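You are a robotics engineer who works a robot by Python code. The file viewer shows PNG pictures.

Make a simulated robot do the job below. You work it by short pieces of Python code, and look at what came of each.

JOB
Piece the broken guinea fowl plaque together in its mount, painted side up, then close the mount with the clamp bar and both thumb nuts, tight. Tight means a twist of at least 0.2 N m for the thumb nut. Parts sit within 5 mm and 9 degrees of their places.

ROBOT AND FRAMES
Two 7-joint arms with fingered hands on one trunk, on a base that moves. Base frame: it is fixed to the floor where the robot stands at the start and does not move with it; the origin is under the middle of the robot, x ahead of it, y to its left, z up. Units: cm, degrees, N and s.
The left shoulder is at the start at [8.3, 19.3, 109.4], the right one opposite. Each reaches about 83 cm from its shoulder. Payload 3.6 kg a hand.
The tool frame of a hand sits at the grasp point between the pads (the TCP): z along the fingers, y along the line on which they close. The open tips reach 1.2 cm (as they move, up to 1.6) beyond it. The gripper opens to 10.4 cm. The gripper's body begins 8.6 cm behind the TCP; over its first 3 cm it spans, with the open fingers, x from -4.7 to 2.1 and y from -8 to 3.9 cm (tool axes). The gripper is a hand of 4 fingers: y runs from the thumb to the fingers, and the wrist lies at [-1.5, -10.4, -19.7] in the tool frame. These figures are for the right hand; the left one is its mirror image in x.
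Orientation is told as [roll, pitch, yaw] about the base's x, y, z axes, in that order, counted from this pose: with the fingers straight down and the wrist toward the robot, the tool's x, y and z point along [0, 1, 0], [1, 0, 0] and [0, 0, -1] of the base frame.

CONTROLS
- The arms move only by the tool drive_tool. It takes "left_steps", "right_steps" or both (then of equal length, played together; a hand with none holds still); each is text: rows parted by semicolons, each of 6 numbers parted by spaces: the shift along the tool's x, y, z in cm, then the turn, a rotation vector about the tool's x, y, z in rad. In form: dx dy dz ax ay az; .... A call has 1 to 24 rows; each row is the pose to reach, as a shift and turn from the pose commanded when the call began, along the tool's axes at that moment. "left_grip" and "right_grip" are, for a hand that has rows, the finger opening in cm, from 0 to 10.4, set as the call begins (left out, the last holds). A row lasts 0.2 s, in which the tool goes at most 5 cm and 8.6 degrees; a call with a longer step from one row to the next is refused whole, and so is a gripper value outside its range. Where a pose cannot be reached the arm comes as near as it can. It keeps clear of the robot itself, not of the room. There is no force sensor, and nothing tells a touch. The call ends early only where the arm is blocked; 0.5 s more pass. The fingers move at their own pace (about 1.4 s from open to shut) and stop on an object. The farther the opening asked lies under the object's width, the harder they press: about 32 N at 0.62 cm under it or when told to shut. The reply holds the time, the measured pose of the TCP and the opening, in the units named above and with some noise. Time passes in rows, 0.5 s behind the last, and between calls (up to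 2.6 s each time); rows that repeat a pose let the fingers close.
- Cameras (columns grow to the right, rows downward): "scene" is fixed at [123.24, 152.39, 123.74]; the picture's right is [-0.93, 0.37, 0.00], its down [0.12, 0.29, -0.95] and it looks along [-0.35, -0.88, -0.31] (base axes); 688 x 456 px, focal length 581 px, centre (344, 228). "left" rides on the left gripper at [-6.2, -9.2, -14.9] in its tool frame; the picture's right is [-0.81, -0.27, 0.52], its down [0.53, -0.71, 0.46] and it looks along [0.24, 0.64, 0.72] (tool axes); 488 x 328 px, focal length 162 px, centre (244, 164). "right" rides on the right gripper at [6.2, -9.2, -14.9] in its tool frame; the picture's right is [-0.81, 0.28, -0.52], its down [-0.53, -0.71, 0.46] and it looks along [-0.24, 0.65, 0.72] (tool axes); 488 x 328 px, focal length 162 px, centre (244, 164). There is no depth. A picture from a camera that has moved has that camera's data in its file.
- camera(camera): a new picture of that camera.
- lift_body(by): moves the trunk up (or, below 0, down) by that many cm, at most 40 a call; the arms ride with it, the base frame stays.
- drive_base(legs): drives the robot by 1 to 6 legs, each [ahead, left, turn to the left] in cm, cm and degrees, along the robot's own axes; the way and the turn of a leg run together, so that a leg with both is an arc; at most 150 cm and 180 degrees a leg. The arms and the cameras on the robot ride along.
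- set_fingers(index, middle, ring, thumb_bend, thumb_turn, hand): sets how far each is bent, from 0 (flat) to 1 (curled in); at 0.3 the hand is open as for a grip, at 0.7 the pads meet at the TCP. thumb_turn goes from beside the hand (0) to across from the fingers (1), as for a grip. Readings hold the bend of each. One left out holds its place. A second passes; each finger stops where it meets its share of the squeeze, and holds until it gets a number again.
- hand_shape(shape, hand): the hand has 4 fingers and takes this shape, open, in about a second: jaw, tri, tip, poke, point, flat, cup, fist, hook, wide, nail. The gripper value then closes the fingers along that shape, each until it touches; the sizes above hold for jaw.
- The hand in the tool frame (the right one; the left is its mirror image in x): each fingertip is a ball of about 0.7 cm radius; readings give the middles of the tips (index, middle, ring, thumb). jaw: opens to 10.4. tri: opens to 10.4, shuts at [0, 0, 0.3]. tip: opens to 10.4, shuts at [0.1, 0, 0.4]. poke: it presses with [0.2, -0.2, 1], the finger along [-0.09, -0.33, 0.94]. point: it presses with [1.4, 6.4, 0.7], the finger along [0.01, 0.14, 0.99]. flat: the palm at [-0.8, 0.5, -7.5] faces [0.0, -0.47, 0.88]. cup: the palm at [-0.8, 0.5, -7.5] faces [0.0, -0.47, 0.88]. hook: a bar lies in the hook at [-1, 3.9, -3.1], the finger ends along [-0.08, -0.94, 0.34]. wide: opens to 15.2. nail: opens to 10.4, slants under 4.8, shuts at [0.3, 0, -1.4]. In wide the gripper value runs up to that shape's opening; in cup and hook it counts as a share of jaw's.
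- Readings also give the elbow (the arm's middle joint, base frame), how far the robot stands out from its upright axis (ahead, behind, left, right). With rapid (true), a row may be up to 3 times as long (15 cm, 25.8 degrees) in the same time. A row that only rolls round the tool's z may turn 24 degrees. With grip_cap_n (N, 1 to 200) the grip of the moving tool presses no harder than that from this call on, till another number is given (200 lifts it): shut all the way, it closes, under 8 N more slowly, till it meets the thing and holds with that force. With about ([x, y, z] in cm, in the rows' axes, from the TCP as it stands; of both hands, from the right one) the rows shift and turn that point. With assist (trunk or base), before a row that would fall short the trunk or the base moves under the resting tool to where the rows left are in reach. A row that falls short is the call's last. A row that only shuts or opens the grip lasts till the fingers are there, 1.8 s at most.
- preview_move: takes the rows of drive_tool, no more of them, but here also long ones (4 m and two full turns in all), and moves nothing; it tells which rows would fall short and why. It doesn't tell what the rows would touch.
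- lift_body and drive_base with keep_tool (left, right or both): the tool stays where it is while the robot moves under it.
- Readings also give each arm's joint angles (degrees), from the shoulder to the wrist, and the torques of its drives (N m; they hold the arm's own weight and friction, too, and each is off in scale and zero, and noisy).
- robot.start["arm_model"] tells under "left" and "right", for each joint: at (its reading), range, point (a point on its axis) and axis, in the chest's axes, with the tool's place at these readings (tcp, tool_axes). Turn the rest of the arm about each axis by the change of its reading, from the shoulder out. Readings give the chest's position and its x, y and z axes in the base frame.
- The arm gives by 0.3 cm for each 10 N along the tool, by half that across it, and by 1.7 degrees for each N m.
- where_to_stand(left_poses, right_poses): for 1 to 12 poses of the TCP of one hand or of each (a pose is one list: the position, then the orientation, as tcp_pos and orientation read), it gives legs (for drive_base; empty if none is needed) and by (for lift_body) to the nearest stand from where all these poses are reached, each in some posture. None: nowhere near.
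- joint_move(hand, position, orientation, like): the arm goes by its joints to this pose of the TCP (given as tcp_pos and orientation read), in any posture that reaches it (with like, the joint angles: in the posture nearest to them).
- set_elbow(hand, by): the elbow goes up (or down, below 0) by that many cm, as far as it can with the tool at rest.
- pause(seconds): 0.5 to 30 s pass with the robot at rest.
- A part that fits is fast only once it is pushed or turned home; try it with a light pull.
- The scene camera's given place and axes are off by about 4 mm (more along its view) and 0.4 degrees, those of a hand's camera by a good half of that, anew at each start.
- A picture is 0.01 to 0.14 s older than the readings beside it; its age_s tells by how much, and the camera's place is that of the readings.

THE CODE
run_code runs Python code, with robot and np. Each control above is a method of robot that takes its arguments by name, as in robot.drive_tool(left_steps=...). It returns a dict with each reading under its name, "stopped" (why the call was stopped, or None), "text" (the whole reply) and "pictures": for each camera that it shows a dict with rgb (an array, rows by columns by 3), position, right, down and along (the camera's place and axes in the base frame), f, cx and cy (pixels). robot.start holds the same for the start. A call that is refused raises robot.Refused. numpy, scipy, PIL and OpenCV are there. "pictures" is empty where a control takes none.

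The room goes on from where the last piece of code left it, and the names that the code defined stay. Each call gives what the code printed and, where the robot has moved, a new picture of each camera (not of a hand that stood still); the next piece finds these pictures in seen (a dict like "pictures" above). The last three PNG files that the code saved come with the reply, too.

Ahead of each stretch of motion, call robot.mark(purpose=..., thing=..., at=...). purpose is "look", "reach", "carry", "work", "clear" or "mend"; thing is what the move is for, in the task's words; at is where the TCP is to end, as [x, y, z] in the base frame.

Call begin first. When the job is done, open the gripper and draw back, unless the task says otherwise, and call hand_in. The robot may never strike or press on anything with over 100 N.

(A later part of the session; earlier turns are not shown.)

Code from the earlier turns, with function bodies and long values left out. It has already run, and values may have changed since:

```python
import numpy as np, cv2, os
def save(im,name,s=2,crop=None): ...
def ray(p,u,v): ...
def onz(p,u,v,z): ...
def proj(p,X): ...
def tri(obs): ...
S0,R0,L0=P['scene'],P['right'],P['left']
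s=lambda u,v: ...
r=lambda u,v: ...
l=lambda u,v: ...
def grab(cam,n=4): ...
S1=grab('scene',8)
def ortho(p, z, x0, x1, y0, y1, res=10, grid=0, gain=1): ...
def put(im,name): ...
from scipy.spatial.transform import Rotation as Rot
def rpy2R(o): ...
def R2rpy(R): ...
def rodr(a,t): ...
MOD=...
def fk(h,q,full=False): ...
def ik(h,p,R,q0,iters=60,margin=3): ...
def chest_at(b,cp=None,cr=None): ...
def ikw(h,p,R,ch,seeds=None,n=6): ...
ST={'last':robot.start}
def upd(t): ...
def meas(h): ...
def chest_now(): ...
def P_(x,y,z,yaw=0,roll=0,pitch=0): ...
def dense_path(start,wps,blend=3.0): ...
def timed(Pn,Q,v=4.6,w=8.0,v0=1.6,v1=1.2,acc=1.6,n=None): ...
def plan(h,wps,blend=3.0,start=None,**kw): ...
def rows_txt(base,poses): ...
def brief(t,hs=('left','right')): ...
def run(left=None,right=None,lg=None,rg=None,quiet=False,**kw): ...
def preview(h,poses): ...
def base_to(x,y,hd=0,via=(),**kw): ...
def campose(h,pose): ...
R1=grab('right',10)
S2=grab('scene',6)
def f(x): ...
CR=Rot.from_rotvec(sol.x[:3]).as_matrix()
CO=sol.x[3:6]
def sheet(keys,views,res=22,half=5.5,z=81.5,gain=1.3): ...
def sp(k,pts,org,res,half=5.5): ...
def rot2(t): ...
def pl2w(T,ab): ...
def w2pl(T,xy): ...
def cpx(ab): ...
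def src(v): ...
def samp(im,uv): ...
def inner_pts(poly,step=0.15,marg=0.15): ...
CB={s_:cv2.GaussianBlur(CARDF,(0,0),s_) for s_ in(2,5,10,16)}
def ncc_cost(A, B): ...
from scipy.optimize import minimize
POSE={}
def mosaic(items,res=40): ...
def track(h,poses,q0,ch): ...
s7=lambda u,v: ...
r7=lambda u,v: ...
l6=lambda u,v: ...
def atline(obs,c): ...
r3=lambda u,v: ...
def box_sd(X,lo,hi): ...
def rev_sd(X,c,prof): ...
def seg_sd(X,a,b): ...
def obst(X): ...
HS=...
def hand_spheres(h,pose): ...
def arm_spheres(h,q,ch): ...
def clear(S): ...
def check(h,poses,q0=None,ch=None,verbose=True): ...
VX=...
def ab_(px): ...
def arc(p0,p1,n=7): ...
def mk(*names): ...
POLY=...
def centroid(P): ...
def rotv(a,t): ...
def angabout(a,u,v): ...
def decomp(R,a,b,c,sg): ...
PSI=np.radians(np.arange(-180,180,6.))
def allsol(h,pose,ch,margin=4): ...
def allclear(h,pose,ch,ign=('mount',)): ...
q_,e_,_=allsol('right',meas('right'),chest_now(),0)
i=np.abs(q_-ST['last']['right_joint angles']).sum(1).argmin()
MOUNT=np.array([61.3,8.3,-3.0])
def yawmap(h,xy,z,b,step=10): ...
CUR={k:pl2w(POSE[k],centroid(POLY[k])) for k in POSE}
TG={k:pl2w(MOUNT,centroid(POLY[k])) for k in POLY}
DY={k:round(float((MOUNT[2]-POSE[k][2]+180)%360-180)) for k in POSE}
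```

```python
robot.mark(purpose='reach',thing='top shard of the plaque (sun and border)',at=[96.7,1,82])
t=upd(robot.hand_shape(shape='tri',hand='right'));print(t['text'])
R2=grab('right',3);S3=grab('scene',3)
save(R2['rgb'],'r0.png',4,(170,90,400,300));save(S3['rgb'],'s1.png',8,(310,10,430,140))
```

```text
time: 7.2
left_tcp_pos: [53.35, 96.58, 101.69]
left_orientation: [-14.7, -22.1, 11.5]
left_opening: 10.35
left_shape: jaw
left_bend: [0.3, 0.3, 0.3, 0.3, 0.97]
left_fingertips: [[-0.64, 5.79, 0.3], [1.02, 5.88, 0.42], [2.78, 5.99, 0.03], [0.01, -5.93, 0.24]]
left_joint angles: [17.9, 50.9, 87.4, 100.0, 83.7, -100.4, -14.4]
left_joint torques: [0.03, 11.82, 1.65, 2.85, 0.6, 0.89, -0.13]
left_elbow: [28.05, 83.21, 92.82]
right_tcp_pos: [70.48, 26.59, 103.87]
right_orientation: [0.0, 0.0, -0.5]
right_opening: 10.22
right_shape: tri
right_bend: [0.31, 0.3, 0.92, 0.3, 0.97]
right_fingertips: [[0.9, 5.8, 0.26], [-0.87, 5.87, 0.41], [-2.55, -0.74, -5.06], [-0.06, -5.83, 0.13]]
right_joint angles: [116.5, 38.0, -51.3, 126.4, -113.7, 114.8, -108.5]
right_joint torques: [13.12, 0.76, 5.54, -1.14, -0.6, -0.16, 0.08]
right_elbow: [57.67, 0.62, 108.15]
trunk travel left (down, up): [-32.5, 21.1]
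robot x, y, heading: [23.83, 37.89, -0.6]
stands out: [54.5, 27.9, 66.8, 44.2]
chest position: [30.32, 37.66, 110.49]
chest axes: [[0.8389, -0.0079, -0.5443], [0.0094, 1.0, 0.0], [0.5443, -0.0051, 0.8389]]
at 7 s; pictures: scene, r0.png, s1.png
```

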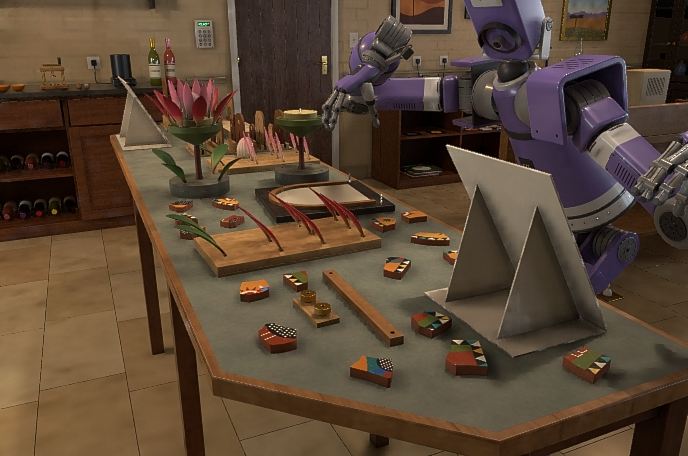

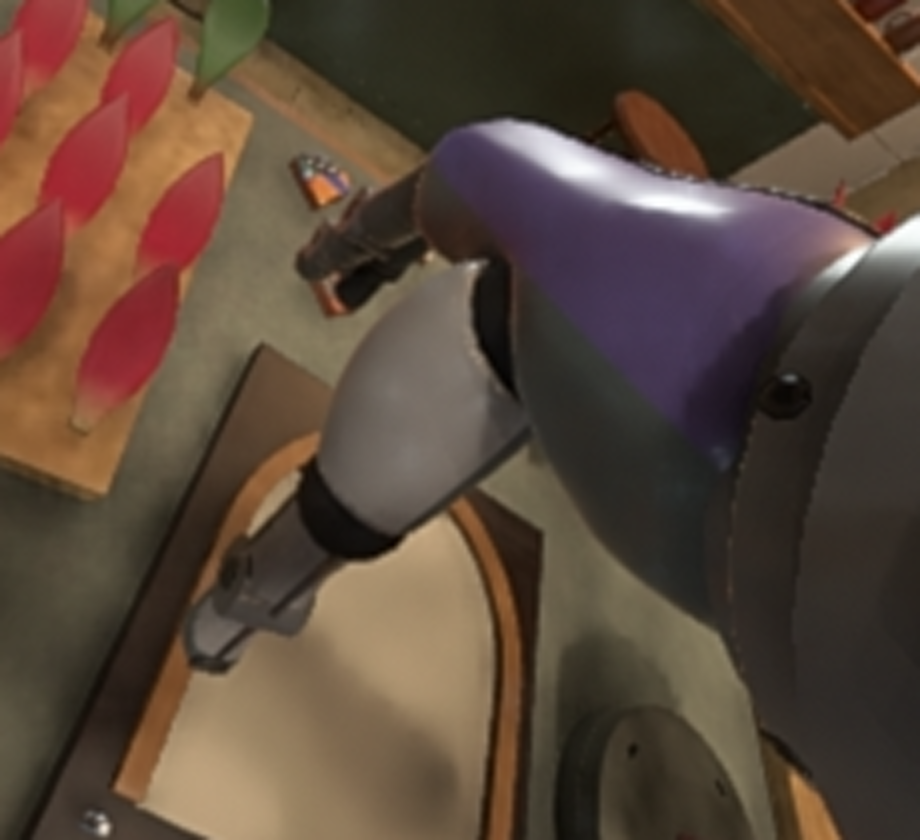

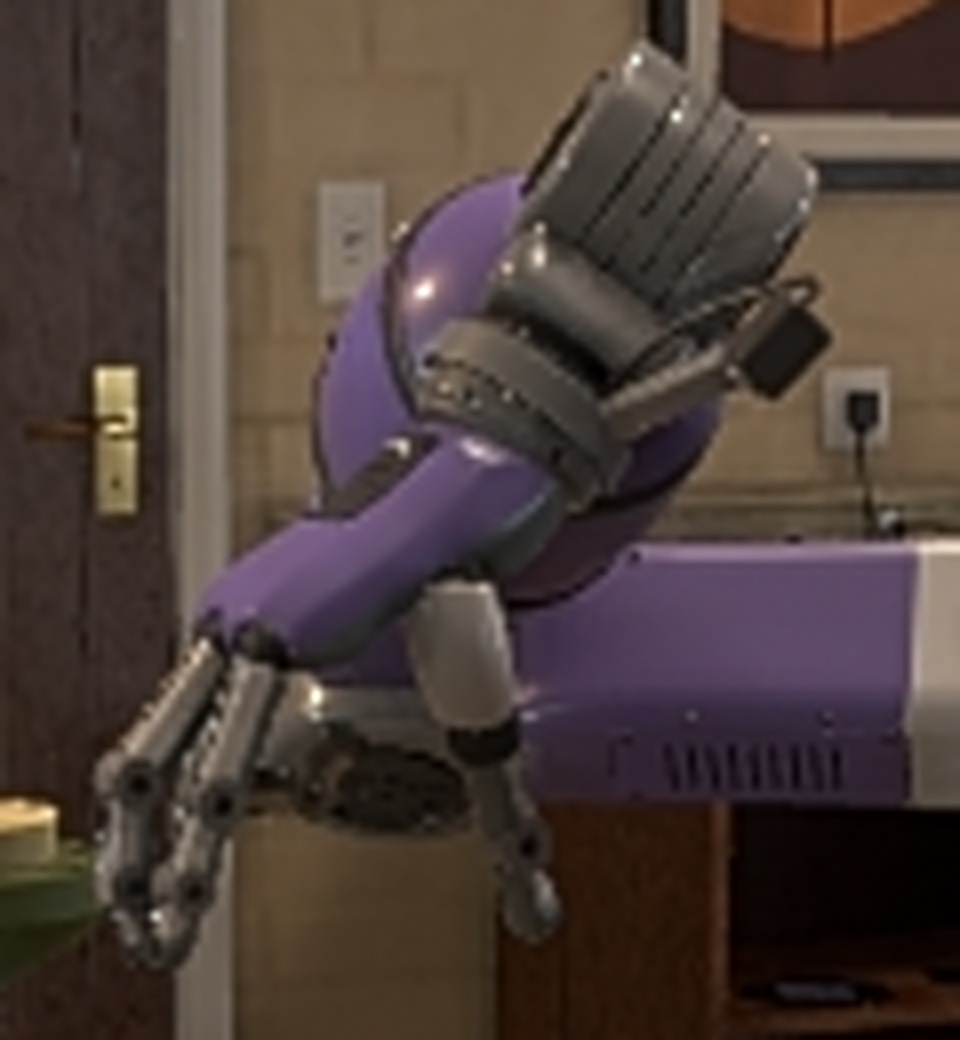

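```python
plr=plan('right',[P_(88,8,96,-40),P_(96.3,1.5,87.5,-64)],blend=6);check('right',plr);print(preview('right',plr))
pll=plan('left',[P_(58,80,122,0)]);check('left',pll);print(preview('left',pll))
robot.mark(purpose='reach',thing='top shard of the plaque (sun and border)',at=[96.7,1,82])
run(left=pll,right=plr,rg=9.0)
print(ST['last']['right_fingertips'])
V={};V['q0']=grab('right',6);V['q0']['tool']=meas('right')
put(ortho(V['q0'],81.5,70,116,-14,34,25,5,1.4),'o1.png')
```

```text
check right rows 11 ikerr 0.01 minclear (4.3, 'B', 7) row 10 end (4.3, 'B', 7) q [ 114.   22.  -64.   33. -149.   83. -108.] elbow [ 61.   9. 106.]
every row is in reach
right fingertips at the last pose, as now bent (base frame): [[99.7, -3.3, 87.3], [98.1, -4.2, 87.2], [93.7, 1.1, 92.7], [93.7, 6.8, 87.4]]
check left rows 8 ikerr 0.01 minclear (12.1, 'card', 7) row 0 end (20.0, 'card', 7) q [  25.   99.   71.   99.  100. -114.   19.] elbow [ 34.  87. 117.]
every row is in reach
left fingertips at the last pose, as now bent (base frame): [[63.7, 79.4, 121.8], [63.8, 81.1, 121.7], [63.9, 82.8, 122.1], [52.0, 80.0, 121.9]]
left [58.08, 80.08, 122.1] [0.1, -0.4, -0.1] open 10.35 elbow [35.4, 87.59, 116.21] q [11.8, 97.3, 84.8, 100.1, 98.7, -115.2, 19.4] err [0.08 0.08 0.1 ]
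right [96.16, 1.44, 87.62] [0.1, 0.3, -63.9] open 8.96 elbow [61.56, 8.78, 107.49] q [116.6, 22.6, -76.2, 31.9, -137.9, 80.2, -105.4] err [-0.14 -0.06  0.12]
t 10.0 base [23.82, 37.89, -0.6] chest [30.16, 37.7, 110.97] stopped None
[[0.93, 5.19, 0.45], [-0.9, 5.19, 0.4], [-2.48, -0.72, -5.52], [-0.06, -5.29, 0.29]]
at 10 s; pictures: scene, right, left, o1.png
```

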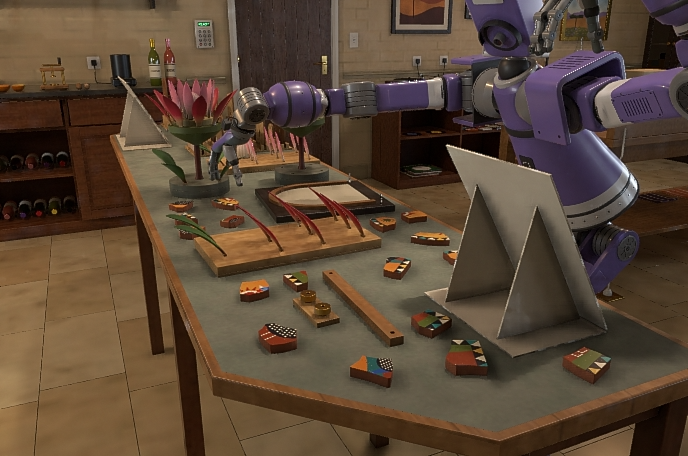

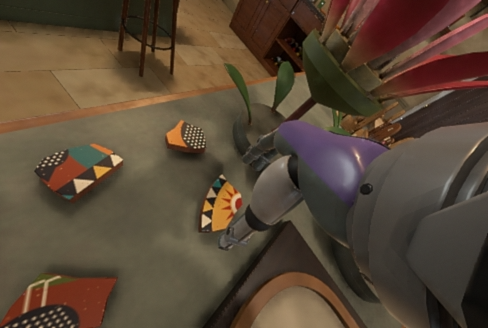

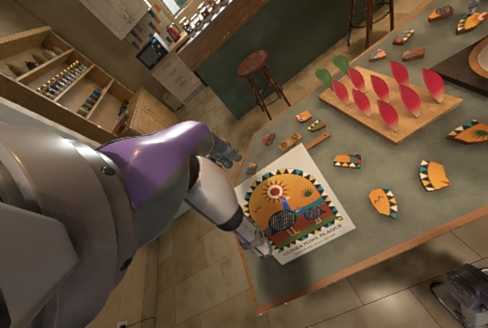

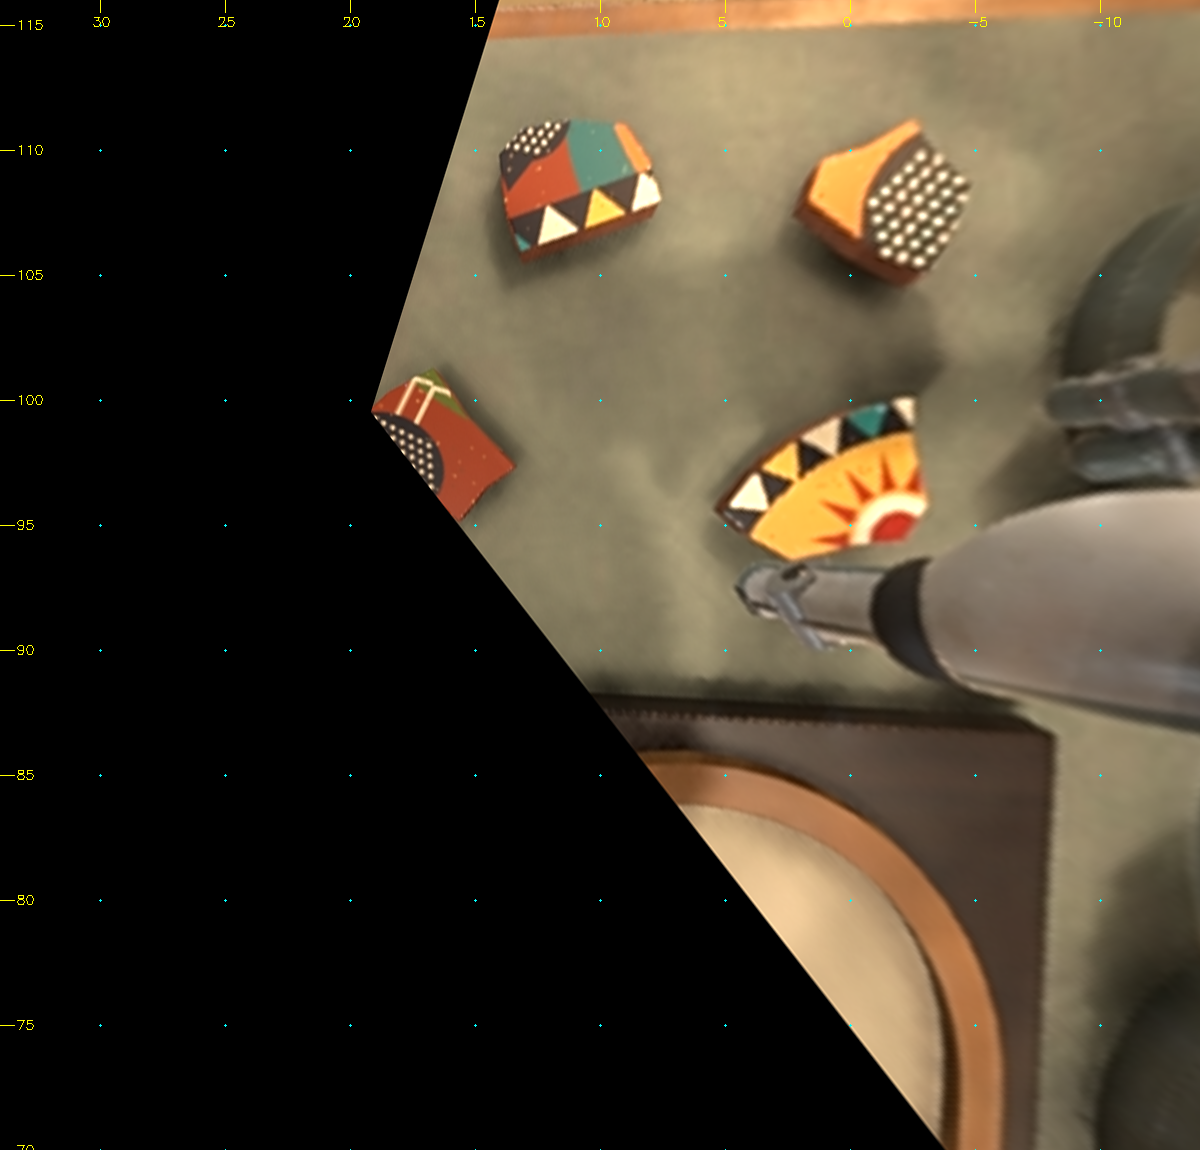

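```python
V['L2']=grab('left',6);V['L2']['tool']=meas('left')
put(ortho(V['L2'],81.5,48,112,10,85,15,5,1.3),'o2.png')
def planepts(T,ab,z): W=pl2w(T,ab); return np.c_[W,np.full(len(W),z)]
def inimg(uv,m=2): return (uv[:,0]>m)&(uv[:,0]<488-m)&(uv[:,1]>m)&(uv[:,1]<328-m)
def reg(v,k,T0,z=81.5,fitz=False,poly=None,marg=0.25,mask=None,sgs=(10,5,2),search=None):
    poly=POLY[k] if poly is None else poly
    G=inner_pts(poly,0.1,marg);c=centroid(poly);im=src(v)
    uv=proj(v,planepts(T0,G,z))
    keep=inimg(uv,4) if im.shape[1]==488 else np.ones(len(G),bool)
    if mask is not None: keep&=samp(mask.astype(np.float32),uv)[:,0]<0.1
    G=G[keep]
    ppc=np.sqrt(abs(np.linalg.det(proj(v,planepts(T0,c+np.array([[1,0],[0,1.]]),z))-proj(v,planepts(T0,c[None],z)))))
    def T_(x): return np.r_[x[:2]-rot2(x[2])@c,x[2]]
    x=np.r_[pl2w(T0,c),T0[2],z]
    for sg in sgs:
        ref=samp(CB[sg],cpx(G));sim=np.sqrt(max((sg/40)**2+0.12**2-(0.7/ppc)**2,1e-4))*ppc
        imb=cv2.GaussianBlur(im,(0,0),sim) if sim>.3 else im
        n=4 if(fitz and sg==sgs[-1]) else 3
        def cost(y):
            y=np.r_[y,x[n:]];return ncc_cost(ref,samp(imb,proj(v,planepts(T_(y),G,y[3]))-.5))
        if search and sg==sgs[0]:
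            d,a=search
            c_=[(cost(x[:3]+[dx,dy,da]),dx,dy,da) for dx in np.arange(-d,d+.01,.3) for dy in np.arange(-d,d+.01,.3) for da in np.arange(-a,a+.01,5)];x[:3]+=min(c_)[1:]
        r_=minimize(cost,x[:n],method='Nelder-Mead',options=dict(initial_simplex=x[:n]+np.r_[np.zeros((1,n)),np.diag([.15,.15,2,.2][:n])],xatol=.004,fatol=1e-6))
        x[:n]=r_.x
    return T_(x),x,r_.fun
def plview(v,T,z,k,res=50,half=5,gain=1.35,draw=True,poly=None):
    poly=POLY[k] if poly is None else poly
    c=np.round(centroid(poly));n=int(2*half*res);a=c[0]+half-np.arange(n)/res;b=c[1]+half-np.arange(n)/res
    A,Bb=np.meshgrid(a,b,indexing='ij');uv=(proj(v,planepts(T,np.c_[A.ravel(),Bb.ravel()],z))-.5).reshape(n,n,2).astype(np.float32)
    im=np.clip(cv2.remap(src(v),uv[...,0],uv[...,1],cv2.INTER_CUBIC)*gain,0,255).astype(np.uint8)
    tp=lambda ab:np.round(np.stack([(c[1]+half-ab[...,1])*res,(c[0]+half-ab[...,0])*res],-1)).astype(np.int32)
    if draw: cv2.polylines(im,[tp(poly)],True,(0,255,255),1)
    for aa in range(int(c[0]-half)+1,int(c[0]+half)+1):
        cv2.putText(im,str(aa),(2,int((c[0]+half-aa)*res)+4),0,.4,(255,255,0),1)
        for bb in range(int(c[1]-half)+1,int(c[1]+half)+1): cv2.circle(im,tuple(tp(np.array([aa,bb])).tolist()),1,(0,0,255),-1)
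    for bb in range(int(c[1]-half)+1,int(c[1]+half)+1): cv2.putText(im,str(bb),(int((c[1]+half-bb)*res)-5,12),0,.4,(255,255,0),1)
    cv2.putText(im,k,(n-25,n-10),0,.8,(0,255,0),2)
    return im
def setpose(k,xy,th): POSE[k]=np.r_[np.array(xy)-rot2(th)@centroid(POLY[k]),th]
setpose('n',(108.6,11),-73)
ims=[]
for k in 'qnop':
    T,x,c=reg(V['q0'],k,POSE[k],search=(0.9,15));T2,x2,c2=reg(V['q0'],k,T,fitz=True,sgs=(2,));print(k,x,round(c,3),'fitz',x2,round(c2,3));POSE[k]=T
    ims.append(plview(V['q0'],T,81.5,k,60))
put(np.vstack([np.hstack(ims[:2]),np.hstack(ims[2:])]),'o1.png')
```

```text
q [96.65  0.34 24.07 81.5 ] 0.048 fitz [96.64  0.23 24.14 81.31] 0.044
n [108.8   11.26 -69.56  81.5 ] 0.029 fitz [108.96  11.24 -69.91  81.19] 0.026
o [108.43  -1.66  44.99  81.5 ] 0.12 fitz [108.74  -2.09  45.07  80.86] 0.099
p [ 98.18  16.43 152.2   81.5 ] 0.062 fitz [ 98.21  16.51 153.17  81.1 ] 0.087
at 10 s; pictures: o2.png, o1.png
```

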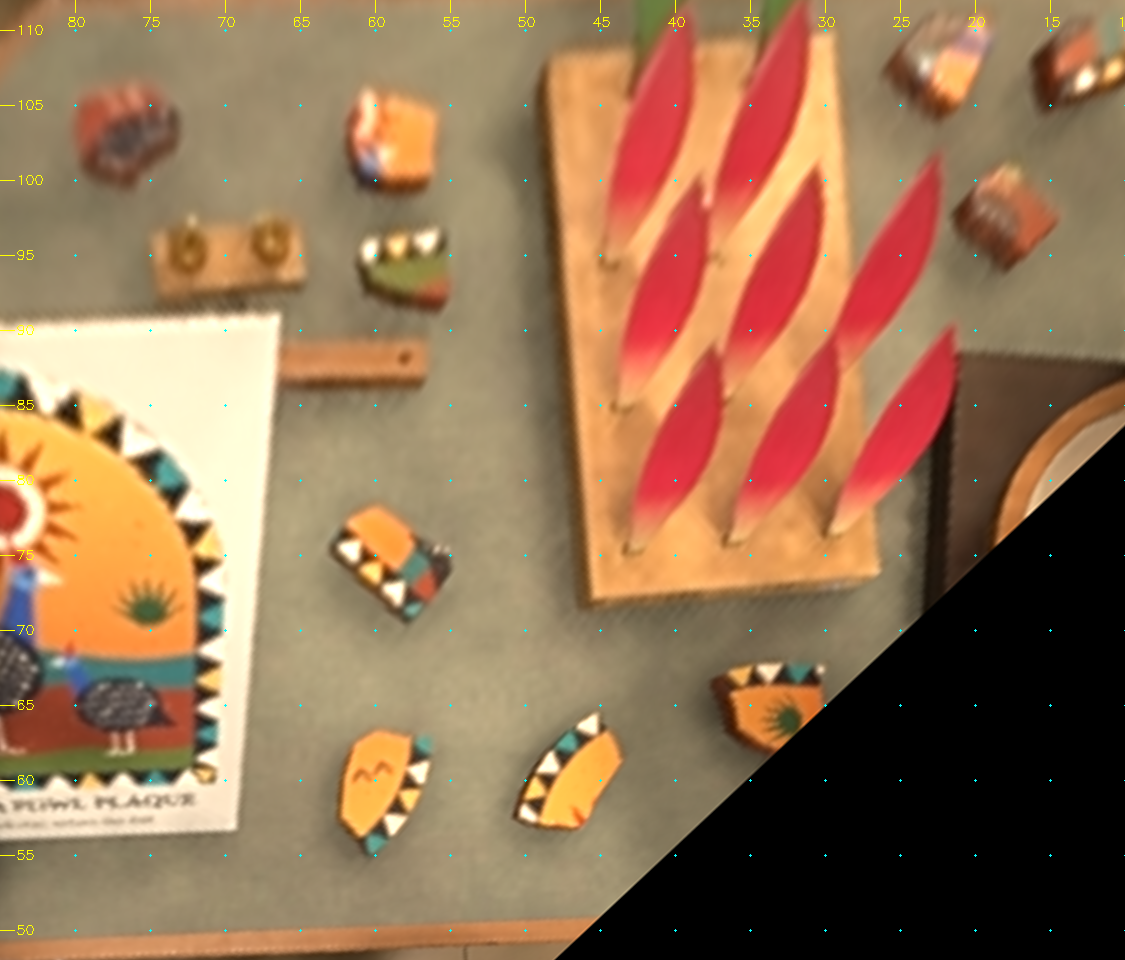

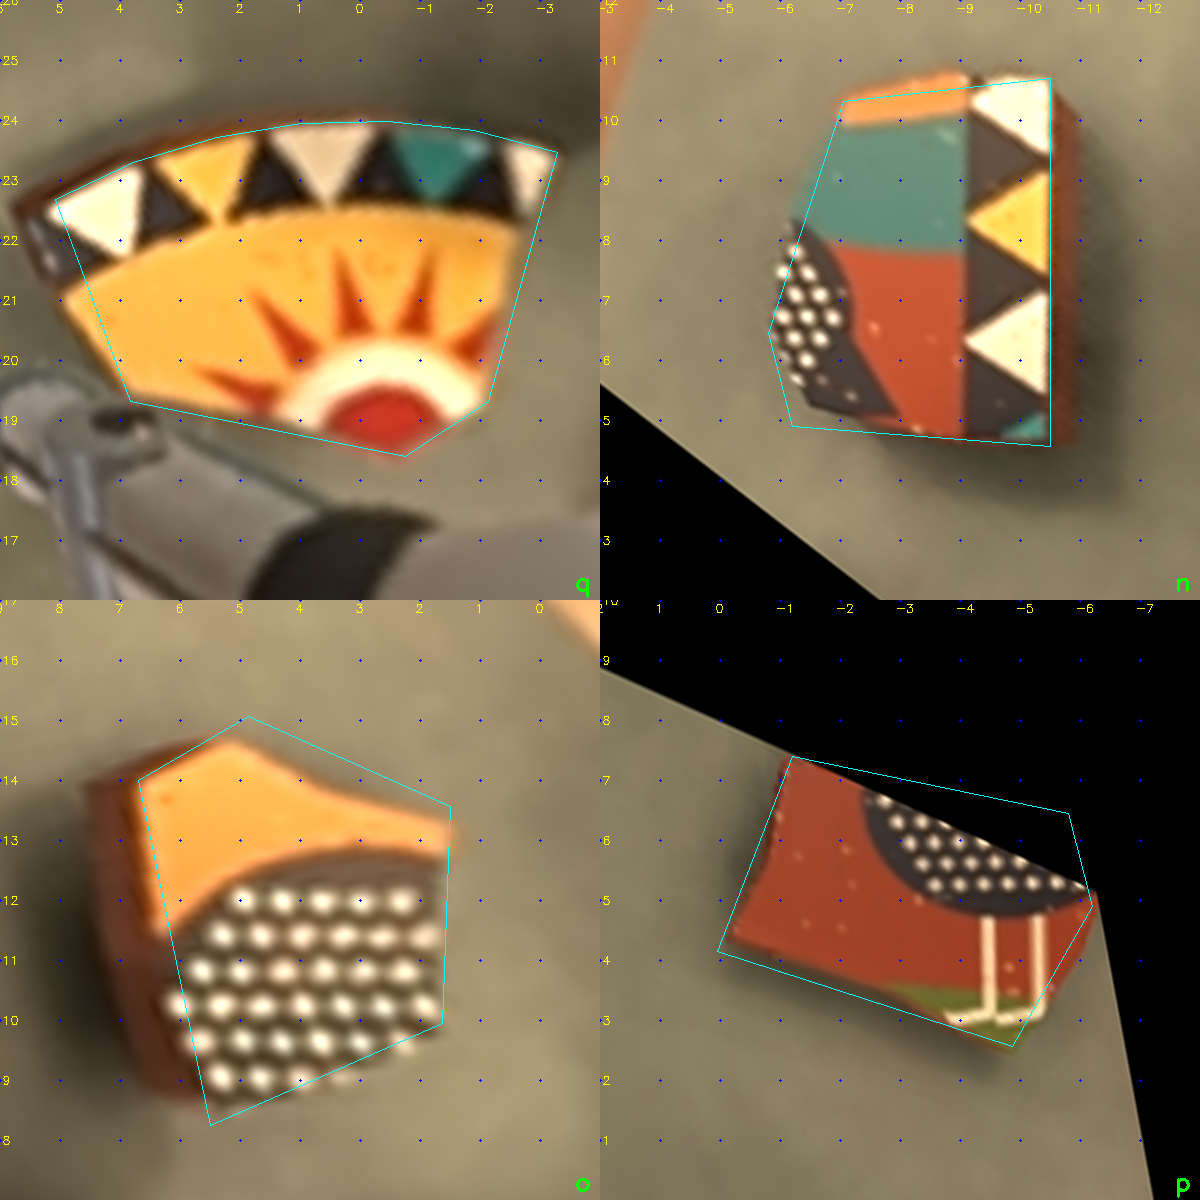

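```python
setpose('d',(59.5,59.5),-140)
ims=[]
for k,v in [('d',V['L2']),('c',V['L2']),('c',R1),('b',R1),('e',R1),('a',R0)]:
    T,x,c=reg(v,k,POSE[k],search=(0.9,30 if k=='d' else 10));print(k,x,round(c,3));POSE[k]=T
    ims.append(plview(v,T,81.5,k,50,5.5))
put(np.vstack([np.hstack(ims[:3]),np.hstack(ims[3:])]),'o1.png')
ims=[]
for k,v in [('h',S1),('i',S1),('j',S1),('k',S1),('l',S1),('f',S1),('g',S1),('g',V['L2'])]:
    T,x,c=reg(v,k,POSE[k],search=(0.6,10));print(k,x,round(c,3))
    if v is S1: POSE[k]=T
    ims.append(plview(v,T,81.5,k,48,4.5))
put(np.vstack([np.hstack(ims[:4]),np.hstack(ims[4:])]),'o2.png')
```

```text
d [  59.59   59.48 -175.29   81.5 ] 0.04
c [60.32 46.85 96.37 81.5 ] 0.026
c [60.41 46.44 96.78 81.5 ] 0.018
b [65.41 32.69 86.76 81.5 ] 0.042
e [74.81 58.15 47.11 81.5 ] 0.015
a [55.93 30.2  13.11 81.5 ] 0.083
h [ 103.39   76.72 -160.27   81.5 ] 0.138
i [ 93.7   90.1  -14.29  81.5 ] 0.097
j [80.43 91.93 66.45 81.5 ] 0.083
k [ 79.9   81.13 -65.61  81.5 ] 0.107
l [ 65.72  99.65 -66.18  81.5 ] 0.044
f [  94.32   57.48 -173.17   81.5 ] 0.042
g [102.84  58.36  20.51  81.5 ] 0.061
g [102.95  58.65  19.19  81.5 ] 0.184
at 10 s; pictures: o1.png, o2.png
```

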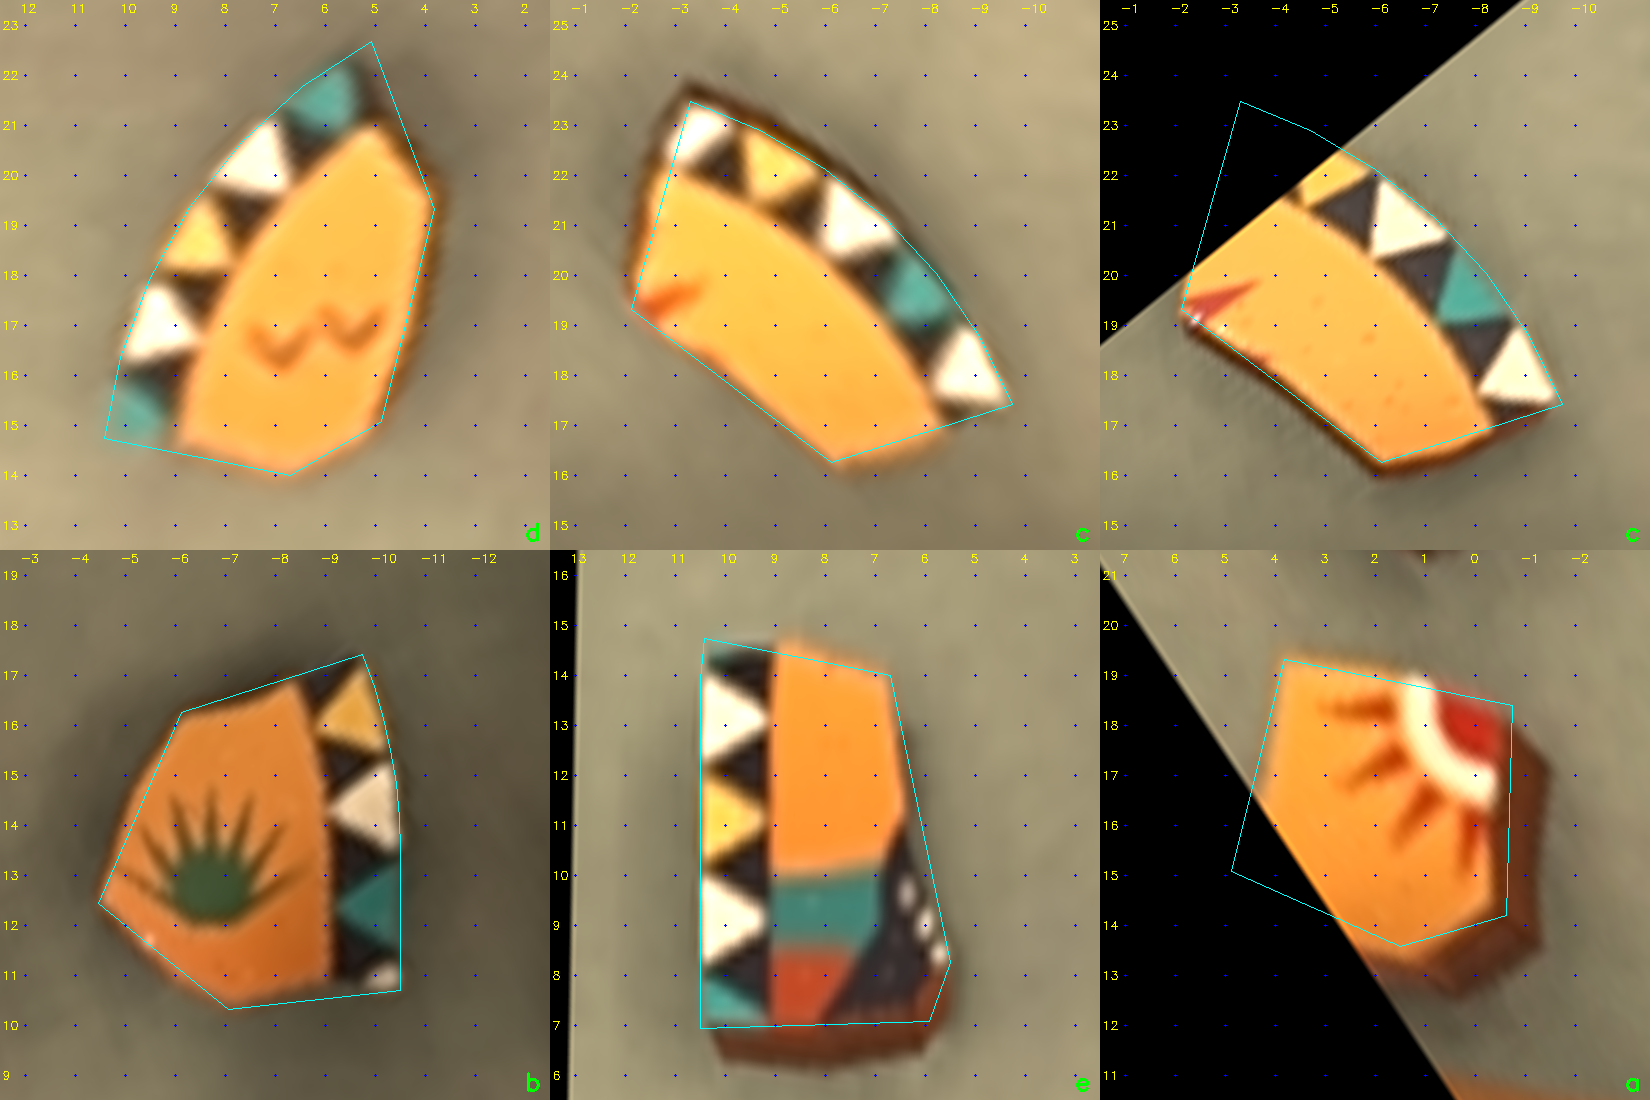

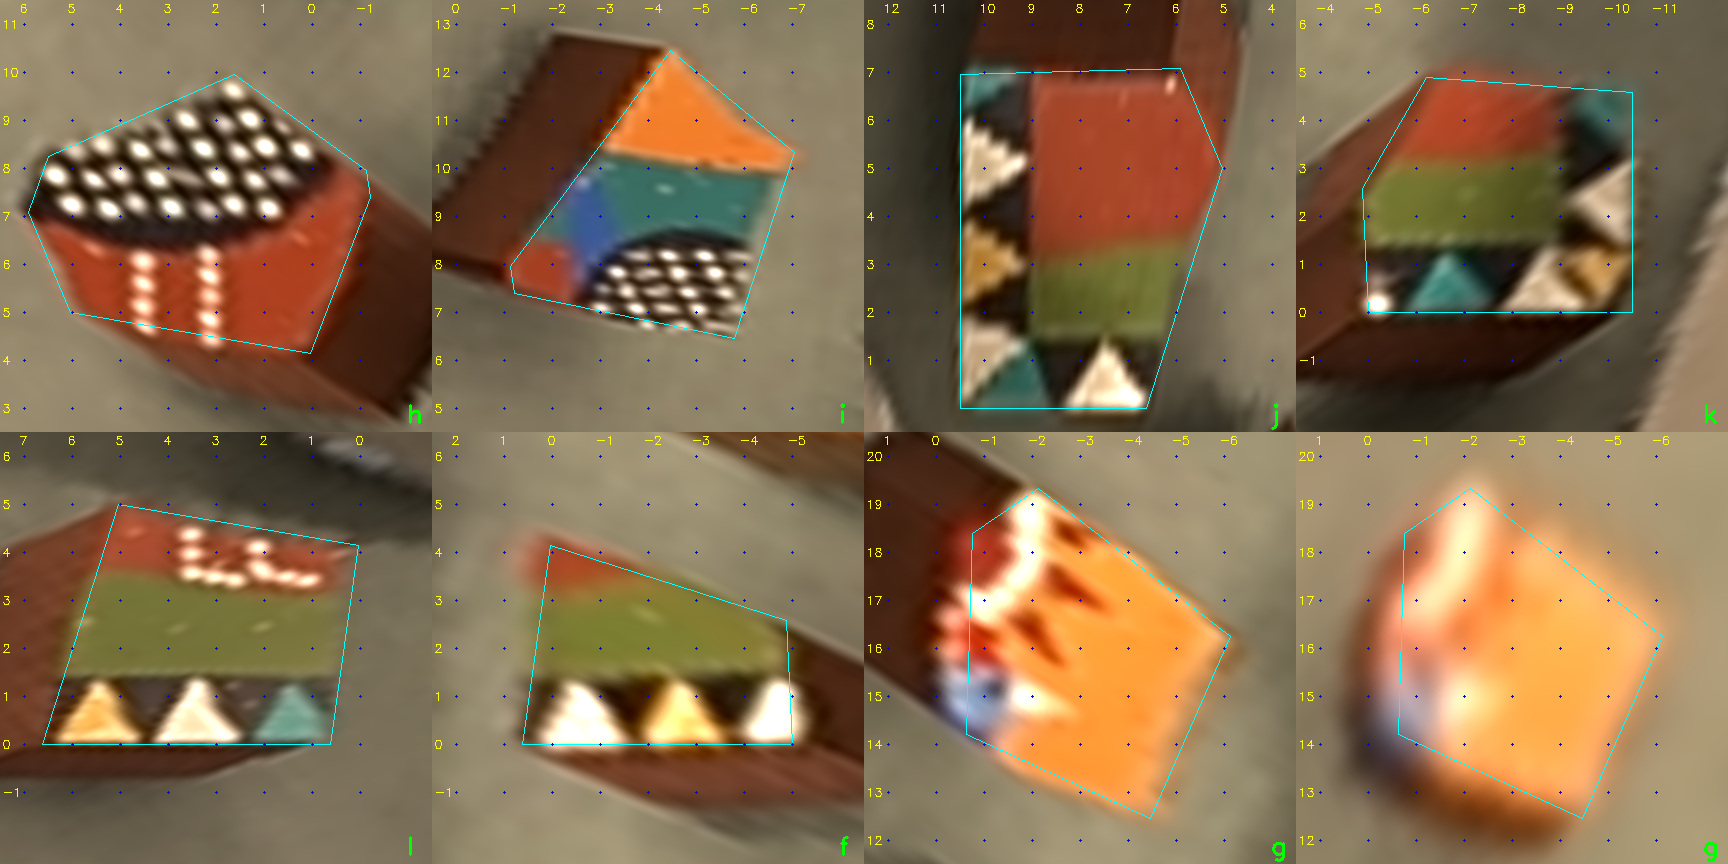

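```python
VA=dict(qd=(22.4,5.55),qda=(19.4,3.7),qc=(23.5,-3.25),qgc=(19.3,-2.1),qag=(18.5,-.65),cb=(17.3,-9.75),gcb=(16.2,-6.15),gbim=(12.35,-4.45),bin=(10.35,-7.05),bn=(10.75,-10.5),de=(14.65,10.45),doe=(13.95,6.8),dao=(14.8,5.05),
 aom=(13.4,1.45),agm=(14.4,-.35),oeh=(8.35,5.45),omh=(9.85,1.6),ehj=(7.0,5.9),ej=(7.05,10.5),mih=(7.95,-1.15),ihp=(7.35,-1.25),inp=(6.55,-5.8),npk=(5.2,-6.35),nk=(4.65,-10.5),pkf=(2.5,-4.9),hplf=(4.25,.05),hjl=(5,5.05),jl=(0,6.6),lf=(0,.65),fk=(0,-5.05),BL=(0,10.5),BR=(0,-10.5),SL=(13.5,10.5),SR=(13.5,-10.5))
MID={('qd','qda'):(20.8,4.75),('qc','qgc'):(21.5,-2.5),('qda','qag'):(19.05,1.5),('cb','gcb'):(16.65,-8),('qgc','gcb'):(17.9,-4.2),('gcb','gbim'):(14.35,-5.1),('gbim','bin'):(11.2,-5.7),('bin','bn'):(10.75,-8.8),('de','doe'):(14.55,8.5),
 ('qda','dao'):(17.1,4.2),('dao','aom'):(13.9,3.4),('qag','agm'):(16.4,-.3),('doe','oeh'):(11.2,6.4),('oeh','omh'):(8.95,3.5),('ehj','ej'):(6.9,8.2),('bin','inp'):(8.5,-6.25),('npk','nk'):(4.85,-8.4)}
TOPO=dict(q='qd qc qgc qag qda',c='qc cb gcb qgc',d='de qd qda dao doe',a='qda qag agm aom dao',g='qag qgc gcb gbim agm',b='cb SR bn bin gbim gcb',o='doe dao aom omh oeh',e='SL de doe oeh ehj ej',m='aom agm gbim mih omh',i='gbim bin inp ihp mih',
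 n='bin bn nk npk inp',h='oeh omh mih ihp hplf hjl ehj',p='ihp inp npk pkf hplf',j='ej ehj hjl jl BL',k='npk nk BR fk pkf',l='hjl hplf lf jl',f='hplf pkf fk lf')
ARCS={('qd','qc'),('qc','cb'),('de','qd'),('cb','SR')}
def build():
    for k,s_ in TOPO.items():
        ns=s_.split();out=[]
        for a,b in zip(ns,ns[1:]+ns[:1]):
            if (a,b) in ARCS: out+=list(arc(np.array(VA[a]),np.array(VA[b]),11))[:-1]
            else:
                out.append(np.array(VA[a],float));m=MID.get((a,b),MID.get((b,a)))
                if m: out.append(np.array(m,float))
        POLY[k]=np.array(out)
build()
def psd(P,X):
    # signed distance and outward normal of points X to polygon P
    X=np.atleast_2d(X);A=P;B=np.roll(P,-1,0);D=B-A
    t=np.clip(((X[:,None]-A)*D).sum(-1)/(D*D).sum(-1),0,1);dv=X[:,None]-(A+t[...,None]*D);dd=np.linalg.norm(dv,axis=-1);i=dd.argmin(1);r=np.arange(len(X))
    cond=((A[:,1]>X[:,None,1])!=(B[:,1]>X[:,None,1]))&(X[:,None,0]<D[:,0]*(X[:,None,1]-A[:,1])/(D[:,1]+1e-12)+A[:,0]);ins=cond.sum(1)%2==1
    sg=np.where(ins,-1,1);return sg*dd[r,i],dv[r,i]/(dd[r,i,None]+1e-9)*sg[:,None]
def touch(P,o,d,r=0.7):
    # ball coming from o+7d towards o
    s_=np.arange(7,-1,-0.04);X=o+s_[:,None]*d;sd,n=psd(P,X);i=np.argmax(sd<r)
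    if sd[i]>=r: return None
    sx=s_[i]+(r-sd[i])/(sd[i-1]-sd[i])*0.04
    return sx,np.degrees(np.arctan2(d[0]*n[i,1]-d[1]*n[i,0],d@n[i]))
def contacts(k,phi,t):
    P=POLY[k];c=centroid(P);y=rot2(phi)@[1,0];x=rot2(phi)@[0,1];o=c+t*x
    r=[touch(P,o-0.06*x,-y),touch(P,o+0.9*x,y),touch(P,o-0.88*x,y)]
    if None in r: return None
    return r,o,x,y
def gq(k,phi,t):
    cs=[]
    for dt in(-.25,0,.25):
        cc=contacts(k,phi,t+dt)
        if cc is None: return None
        (st,at),(si,ai),(sm,am)=cc[0];af=(ai+am)/2
        cs.append(abs(at-af)*0.8+0.5*abs(at+af)/2+0.35*max(abs(ai),abs(am),abs(at))+2*max(0,max(abs(ai),abs(am),abs(at))-28))
        if dt==0: r,o,x,y=cc;w=st+(si+sm)/2-1.4;mid=o+y*((si+sm)/2-st)/2;ang=(at,ai,am);tips=np.array([o-y*st,o+.9*x+y*si,o-.88*x+y*sm])
    return dict(k=k,phi=phi,t=t,cost=max(cs)+4*abs(t)+max(0,w-6.5)*4,w=w,mid=mid,ang=np.round(ang),tips=tips,y=y)
GR={}
for k in POLY:
    L=[]
    for phi in range(-180,180,6):
        g=[gq(k,phi,t) for t in np.arange(-1.2,1.21,.3)];g=[x for x in g if x and x['w']<8.3]
        if g: L.append(min(g,key=lambda x:x['cost']))
    GR[k]=L
    loc=[g for g in L if g['cost']<34 and all(g['cost']<=h['cost'] for h in L if abs((h['phi']-g['phi']+180)%360-180)<=18)]
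    print(k,round(POSE[k][2]),[(g['phi'],round(g['cost']),round(g['w'],1)) for g in loc])
```

```text
q 24 [(-168, 17, np.float64(5.3)), (-12, 17, np.float64(5.3)), (30, 25, np.float64(6.0)), (168, 15, np.float64(5.3))]
c 97 [(-36, 8, np.float64(4.5)), (144, 6, np.float64(4.5))]
d -175 [(-114, 11, np.float64(5.3)), (66, 10, np.float64(5.2))]
a 13 [(-96, 15, np.float64(4.5)), (-12, 4, np.float64(5.4)), (78, 12, np.float64(4.5)), (162, 9, np.float64(5.4))]
g 21 [(-114, 20, np.float64(5.5)), (-30, 12, np.float64(5.0)), (54, 18, np.float64(5.6)), (150, 8, np.float64(4.9))]
b 87 [(-168, 11, np.float64(6.0)), (-96, 22, np.float64(5.6)), (6, 13, np.float64(6.0)), (84, 23, np.float64(5.8))]
o 45 [(-156, 6, np.float64(5.9)), (-90, 13, np.float64(4.9)), (-18, 31, np.float64(6.0)), (30, 23, np.float64(6.0)), (90, 15, np.float64(5.1))]
e 47 [(-180, 11, np.float64(7.6)), (-84, 15, np.float64(4.3)), (-6, 15, np.float64(7.4)), (96, 13, np.float64(4.1))]
m -97 [(-138, 24, np.float64(5.3)), (-30, 8, np.float64(5.2)), (60, 24, np.float64(5.0)), (150, 8, np.float64(5.1))]
i -14 [(-114, 21, np.float64(4.1)), (-18, 27, np.float64(5.0)), (60, 17, np.float64(3.7)), (156, 29, np.float64(4.4))]
n -70 [(-96, 13, np.float64(4.4)), (0, 15, np.float64(5.8)), (96, 13, np.float64(4.5)), (174, 10, np.float64(5.9))]
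h -160 [(-108, 7, np.float64(6.6)), (-66, 27, np.float64(6.5)), (-6, 22, np.float64(4.9)), (96, 17, np.float64(6.9)), (144, 22, np.float64(5.6))]
p 152 [(-114, 7, np.float64(5.4)), (-12, 12, np.float64(3.8)), (66, 7, np.float64(5.4)), (168, 12, np.float64(3.8))]
j 66 [(-180, 6, np.float64(6.9)), (-90, 15, np.float64(5.2)), (0, 4, np.float64(6.9)), (84, 19, np.float64(5.0))]
k -66 [(-90, 6, np.float64(5.6)), (-6, 9, np.float64(4.9)), (90, 9, np.float64(5.5)), (174, 10, np.float64(4.9))]
l -66 [(-102, 9, np.float64(5.4)), (-6, 10, np.float64(4.7)), (78, 9, np.float64(5.4)), (174, 10, np.float64(4.7))]
f -173 [(-96, 14, np.float64(5.4)), (-12, 21, np.float64(3.5)), (90, 13, np.float64(5.4)), (168, 21, np.float64(3.5))]
at 10 s; pictures: none, as the robot has not moved
```

```python
for g in GR['q']:
    if -40<=g['phi']<=30: print(g['phi'],round(g['cost']),round(g['t'],1),round(g['w'],2),g['ang'],g['tips'].round(1).tolist())
def gpose(T,g,z,lean=0):
    xy=pl2w(T,g['mid']);R=rpy2R([0,0,T[2]+g['phi']])
    if lean: R=R@Rot.from_euler('y',-lean,degrees=True).as_matrix()
    return np.r_[xy,z],R
for phi in(-12,-18,-24):
  g=[x for x in GR['q'] if x['phi']==phi][0]
  for lean in(0,10):
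    gp=gpose(POSE['q'],g,81.7,lean);pre=(gp[0]-gp[1][:,2]*3.5+[0,1,0],gp[1])
    pl=plan('right',[pre,gp],blend=1.5);print(phi,lean,gp[0],gp[1][:,2]);Q,E,cl=check('right',pl);print('   ',[c[0] for c in cl],preview('right',pl).split('\n')[0][:200])
```

```text
-36 32 -0.6 5.97 [27. 30. 21.] [[18.5, 2.4], [24.6, -1.0], [24.3, -2.9]]
-30 25 -0.9 5.65 [16. 24. 15.] [[18.4, 1.7], [24.7, -0.9], [24.3, -2.8]]
-24 25 -0.6 5.4 [10. 23. 13.] [[18.4, 1.7], [24.7, -0.2], [24.5, -2.0]]
-18 21 -0.9 5.32 [ 4. 17.  7.] [[18.2, 1.0], [24.7, -0.1], [24.5, -1.9]]
-12 17 -1.2 5.31 [-2. 11.  1.] [[18.1, 0.4], [24.7, -0.1], [24.5, -1.9]]
-6 18 -0.6 5.18 [-8. 10.  0.] [[18.1, 0.7], [24.7, 0.9], [24.7, -0.9]]
0 23 0.0 5.05 [-14.   9.  -1.] [[18.2, 0.9], [24.5, 1.8], [24.7, 0.0]]
6 29 -0.3 5.26 [-20.   3.  -7.] [[18.0, 0.3], [24.5, 1.8], [24.7, 0.1]]
12 33 -0.9 5.58 [  4.  -3. -13.] [[17.8, -0.8], [24.6, 1.6], [24.7, -0.2]]
18 29 -0.6 5.69 [  7.  -9. -14.] [[17.8, -0.9], [24.5, 2.2], [24.7, 0.4]]
24 26 -0.3 5.81 [  5. -10. -20.] [[17.9, -1.0], [24.3, 2.8], [24.6, 1.0]]
30 25 0.0 5.99 [ -1. -11. -21.] [[18.0, -1.1], [24.1, 3.5], [24.6, 1.7]]
-12 0 [96.98 -0.64 81.7 ] [ 0.  0. -1.]
check right rows 13 ikerr 4.42 minclear (-0.4, 'B', 1) row 12 end (-0.4, 'B', 1) q [ 125.   44. -116.   53.  -86.   31. -171.] elbow [ 56.  -2. 110.]
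    [4.4, 4.7, 5.1, 5.5, 5.4, 5.1, 4.4, 3.7, 3.2, 2.4, 2.1, 0.5, -0.4] right hand would fall short: row 10, 11, 12, 13 (row 10: joint 7 at its end (1 is at the shoulder); short by 0.3 cm and 7.0 degrees; another posture of the arm reaches the last pose; with assist the r
-12 10 [96.98 -0.64 81.7 ] [ 0.04 -0.17 -0.98]
check right rows 13 ikerr 2.65 minclear (1.0, 'B', 1) row 12 end (1.0, 'B', 1) q [ 129.   39. -128.   53.  -85.   28. -171.] elbow [ 57.   0. 111.]
    [4.5, 4.9, 5.4, 5.9, 6.1, 6.1, 5.6, 5.1, 4.6, 4.2, 4.1, 1.9, 1.0] right hand would fall short: row 11, 12, 13 (row 11: joint 7 at its end (1 is at the shoulder); short by 0.3 cm and 6.0 degrees; another posture of the arm reaches the last pose; with assist the robot
-18 0 [96.94 -0.36 81.7 ] [ 0.  0. -1.]
check right rows 12 ikerr 2.85 minclear (0.4, 'B', 1) row 11 end (0.4, 'B', 1) q [ 116.   43.  -96.   50.  -96.   39. -171.] elbow [ 56.  -1. 107.]
    [4.4, 4.7, 5.1, 5.5, 5.5, 5.0, 4.3, 3.7, 3.2, 3.0, 1.0, 0.4] right hand would fall short: row 10, 11, 12 (row 10: joint 7 at its end (1 is at the shoulder); short by 0.3 cm and 6.0 degrees; another posture of the arm reaches the last pose; with assist the robot
-18 10 [96.94 -0.36 81.7 ] [ 0.02 -0.17 -0.98]
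check right rows 12 ikerr 0.88 minclear (2.3, 'B', 1) row 11 end (2.3, 'B', 1) q [ 123.   38. -115.   48.  -90.   35. -171.] elbow [ 58.   1. 109.]
    [4.5, 4.9, 5.5, 6.0, 6.3, 6.2, 5.7, 5.3, 4.8, 4.5, 3.1, 2.3] right hand would fall short: row 11, 12 (row 11: joint 7 at its end (1 is at the shoulder); short by 1.7 cm and 1.0 degrees; another posture of the arm reaches the last pose; with assist the robot loo
-24 0 [96.9  -0.09 81.7 ] [ 0.  0. -1.]
check right rows 11 ikerr 1.04 minclear (1.4, 'B', 1) row 10 end (1.4, 'B', 1) q [ 117.   40. -100.   45.  -90.   40. -171.] elbow [ 57.   0. 107.]
    [4.4, 4.8, 5.2, 5.5, 5.5, 5.0, 4.3, 3.7, 3.2, 2.0, 1.4] right hand would fall short: row 10, 11 (row 10: joint 7 at its end (1 is at the shoulder); short by 1.8 cm and 2.0 degrees; another posture of the arm reaches the last pose; with assist the robot loo
-24 10 [96.9  -0.09 81.7 ] [ 0.   -0.17 -0.98]
check right rows 11 ikerr 0.01 minclear (2.7, 'B', 1) row 10 end (2.7, 'B', 1) q [ 110.   37.  -80.   44. -114.   49. -171.] elbow [ 58.   2. 105.]
    [4.5, 5.0, 5.6, 6.2, 6.4, 6.4, 5.9, 5.5, 5.1, 3.6, 2.7] every row is in reach
at 10 s; pictures: scene
```

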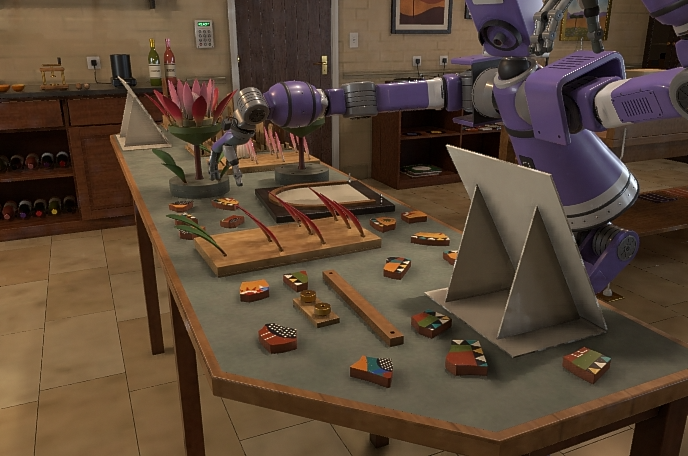

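```python
def thick(p,top,bot,z=81.4):
    X=onz(p,*top,z);o,d=ray(p,*bot);t=((X[:2]-o[:2])@d[:2])/(d[:2]@d[:2]);return z-(o+t*d)[2]
c4=lambda u,v:(220+u/4,240+v/4)
print('thick',thick(S1,c4(1068,503),c4(1066,540)),thick(S1,c4(1495,538),c4(1492,574)),thick(S1,c4(683,553),c4(682,590)),thick(S1,c4(203,421),c4(205,454)),'bar',thick(S1,c4(680,394),c4(681,427)))
def tipview(v,tool,tips,s=8,crop=(195,120,315,280),name='t.png'):
    im=cv2.resize(np.clip(src(v)*1.7,0,255).astype(np.uint8)[crop[1]:crop[3],crop[0]:crop[2]],None,fx=s,fy=s,interpolation=cv2.INTER_CUBIC)
    for tp in tips:
        X=tool[0]+tool[1]@np.array(tp);d=X-v['position'];d/=np.linalg.norm(d);e1=np.cross(d,[0,0,1.]);e1/=np.linalg.norm(e1);e2=np.cross(d,e1)
        ci=X+0.7*(np.cos(np.linspace(0,6.3,30))[:,None]*e1+np.sin(np.linspace(0,6.3,30))[:,None]*e2)
        cv2.polylines(im,[((proj(v,ci)-crop[:2])*s).round().astype(np.int32)],True,(0,255,255),1)
    return im
put(np.hstack([tipview(V['q0'],V['q0']['tool'],ST['last']['right_fingertips']),tipview(R2,(np.array([70.48,26.59,103.87]),rpy2R([0,0,-.5])),[[0.9, 5.8, 0.26], [-0.87, 5.87, 0.41],[-0.06, -5.83, 0.13]])]),'t.png')
p,R=V['q0']['tool'];print(R.T@(V['q0']['position']-p))
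```

```text
thick 1.4316360342962753 1.3486818065538841 1.3967785115942206 1.3519907287608675 bar 1.3712960002123395
[  6.07  -9.12 -14.97]
at 10 s; pictures: t.png
```

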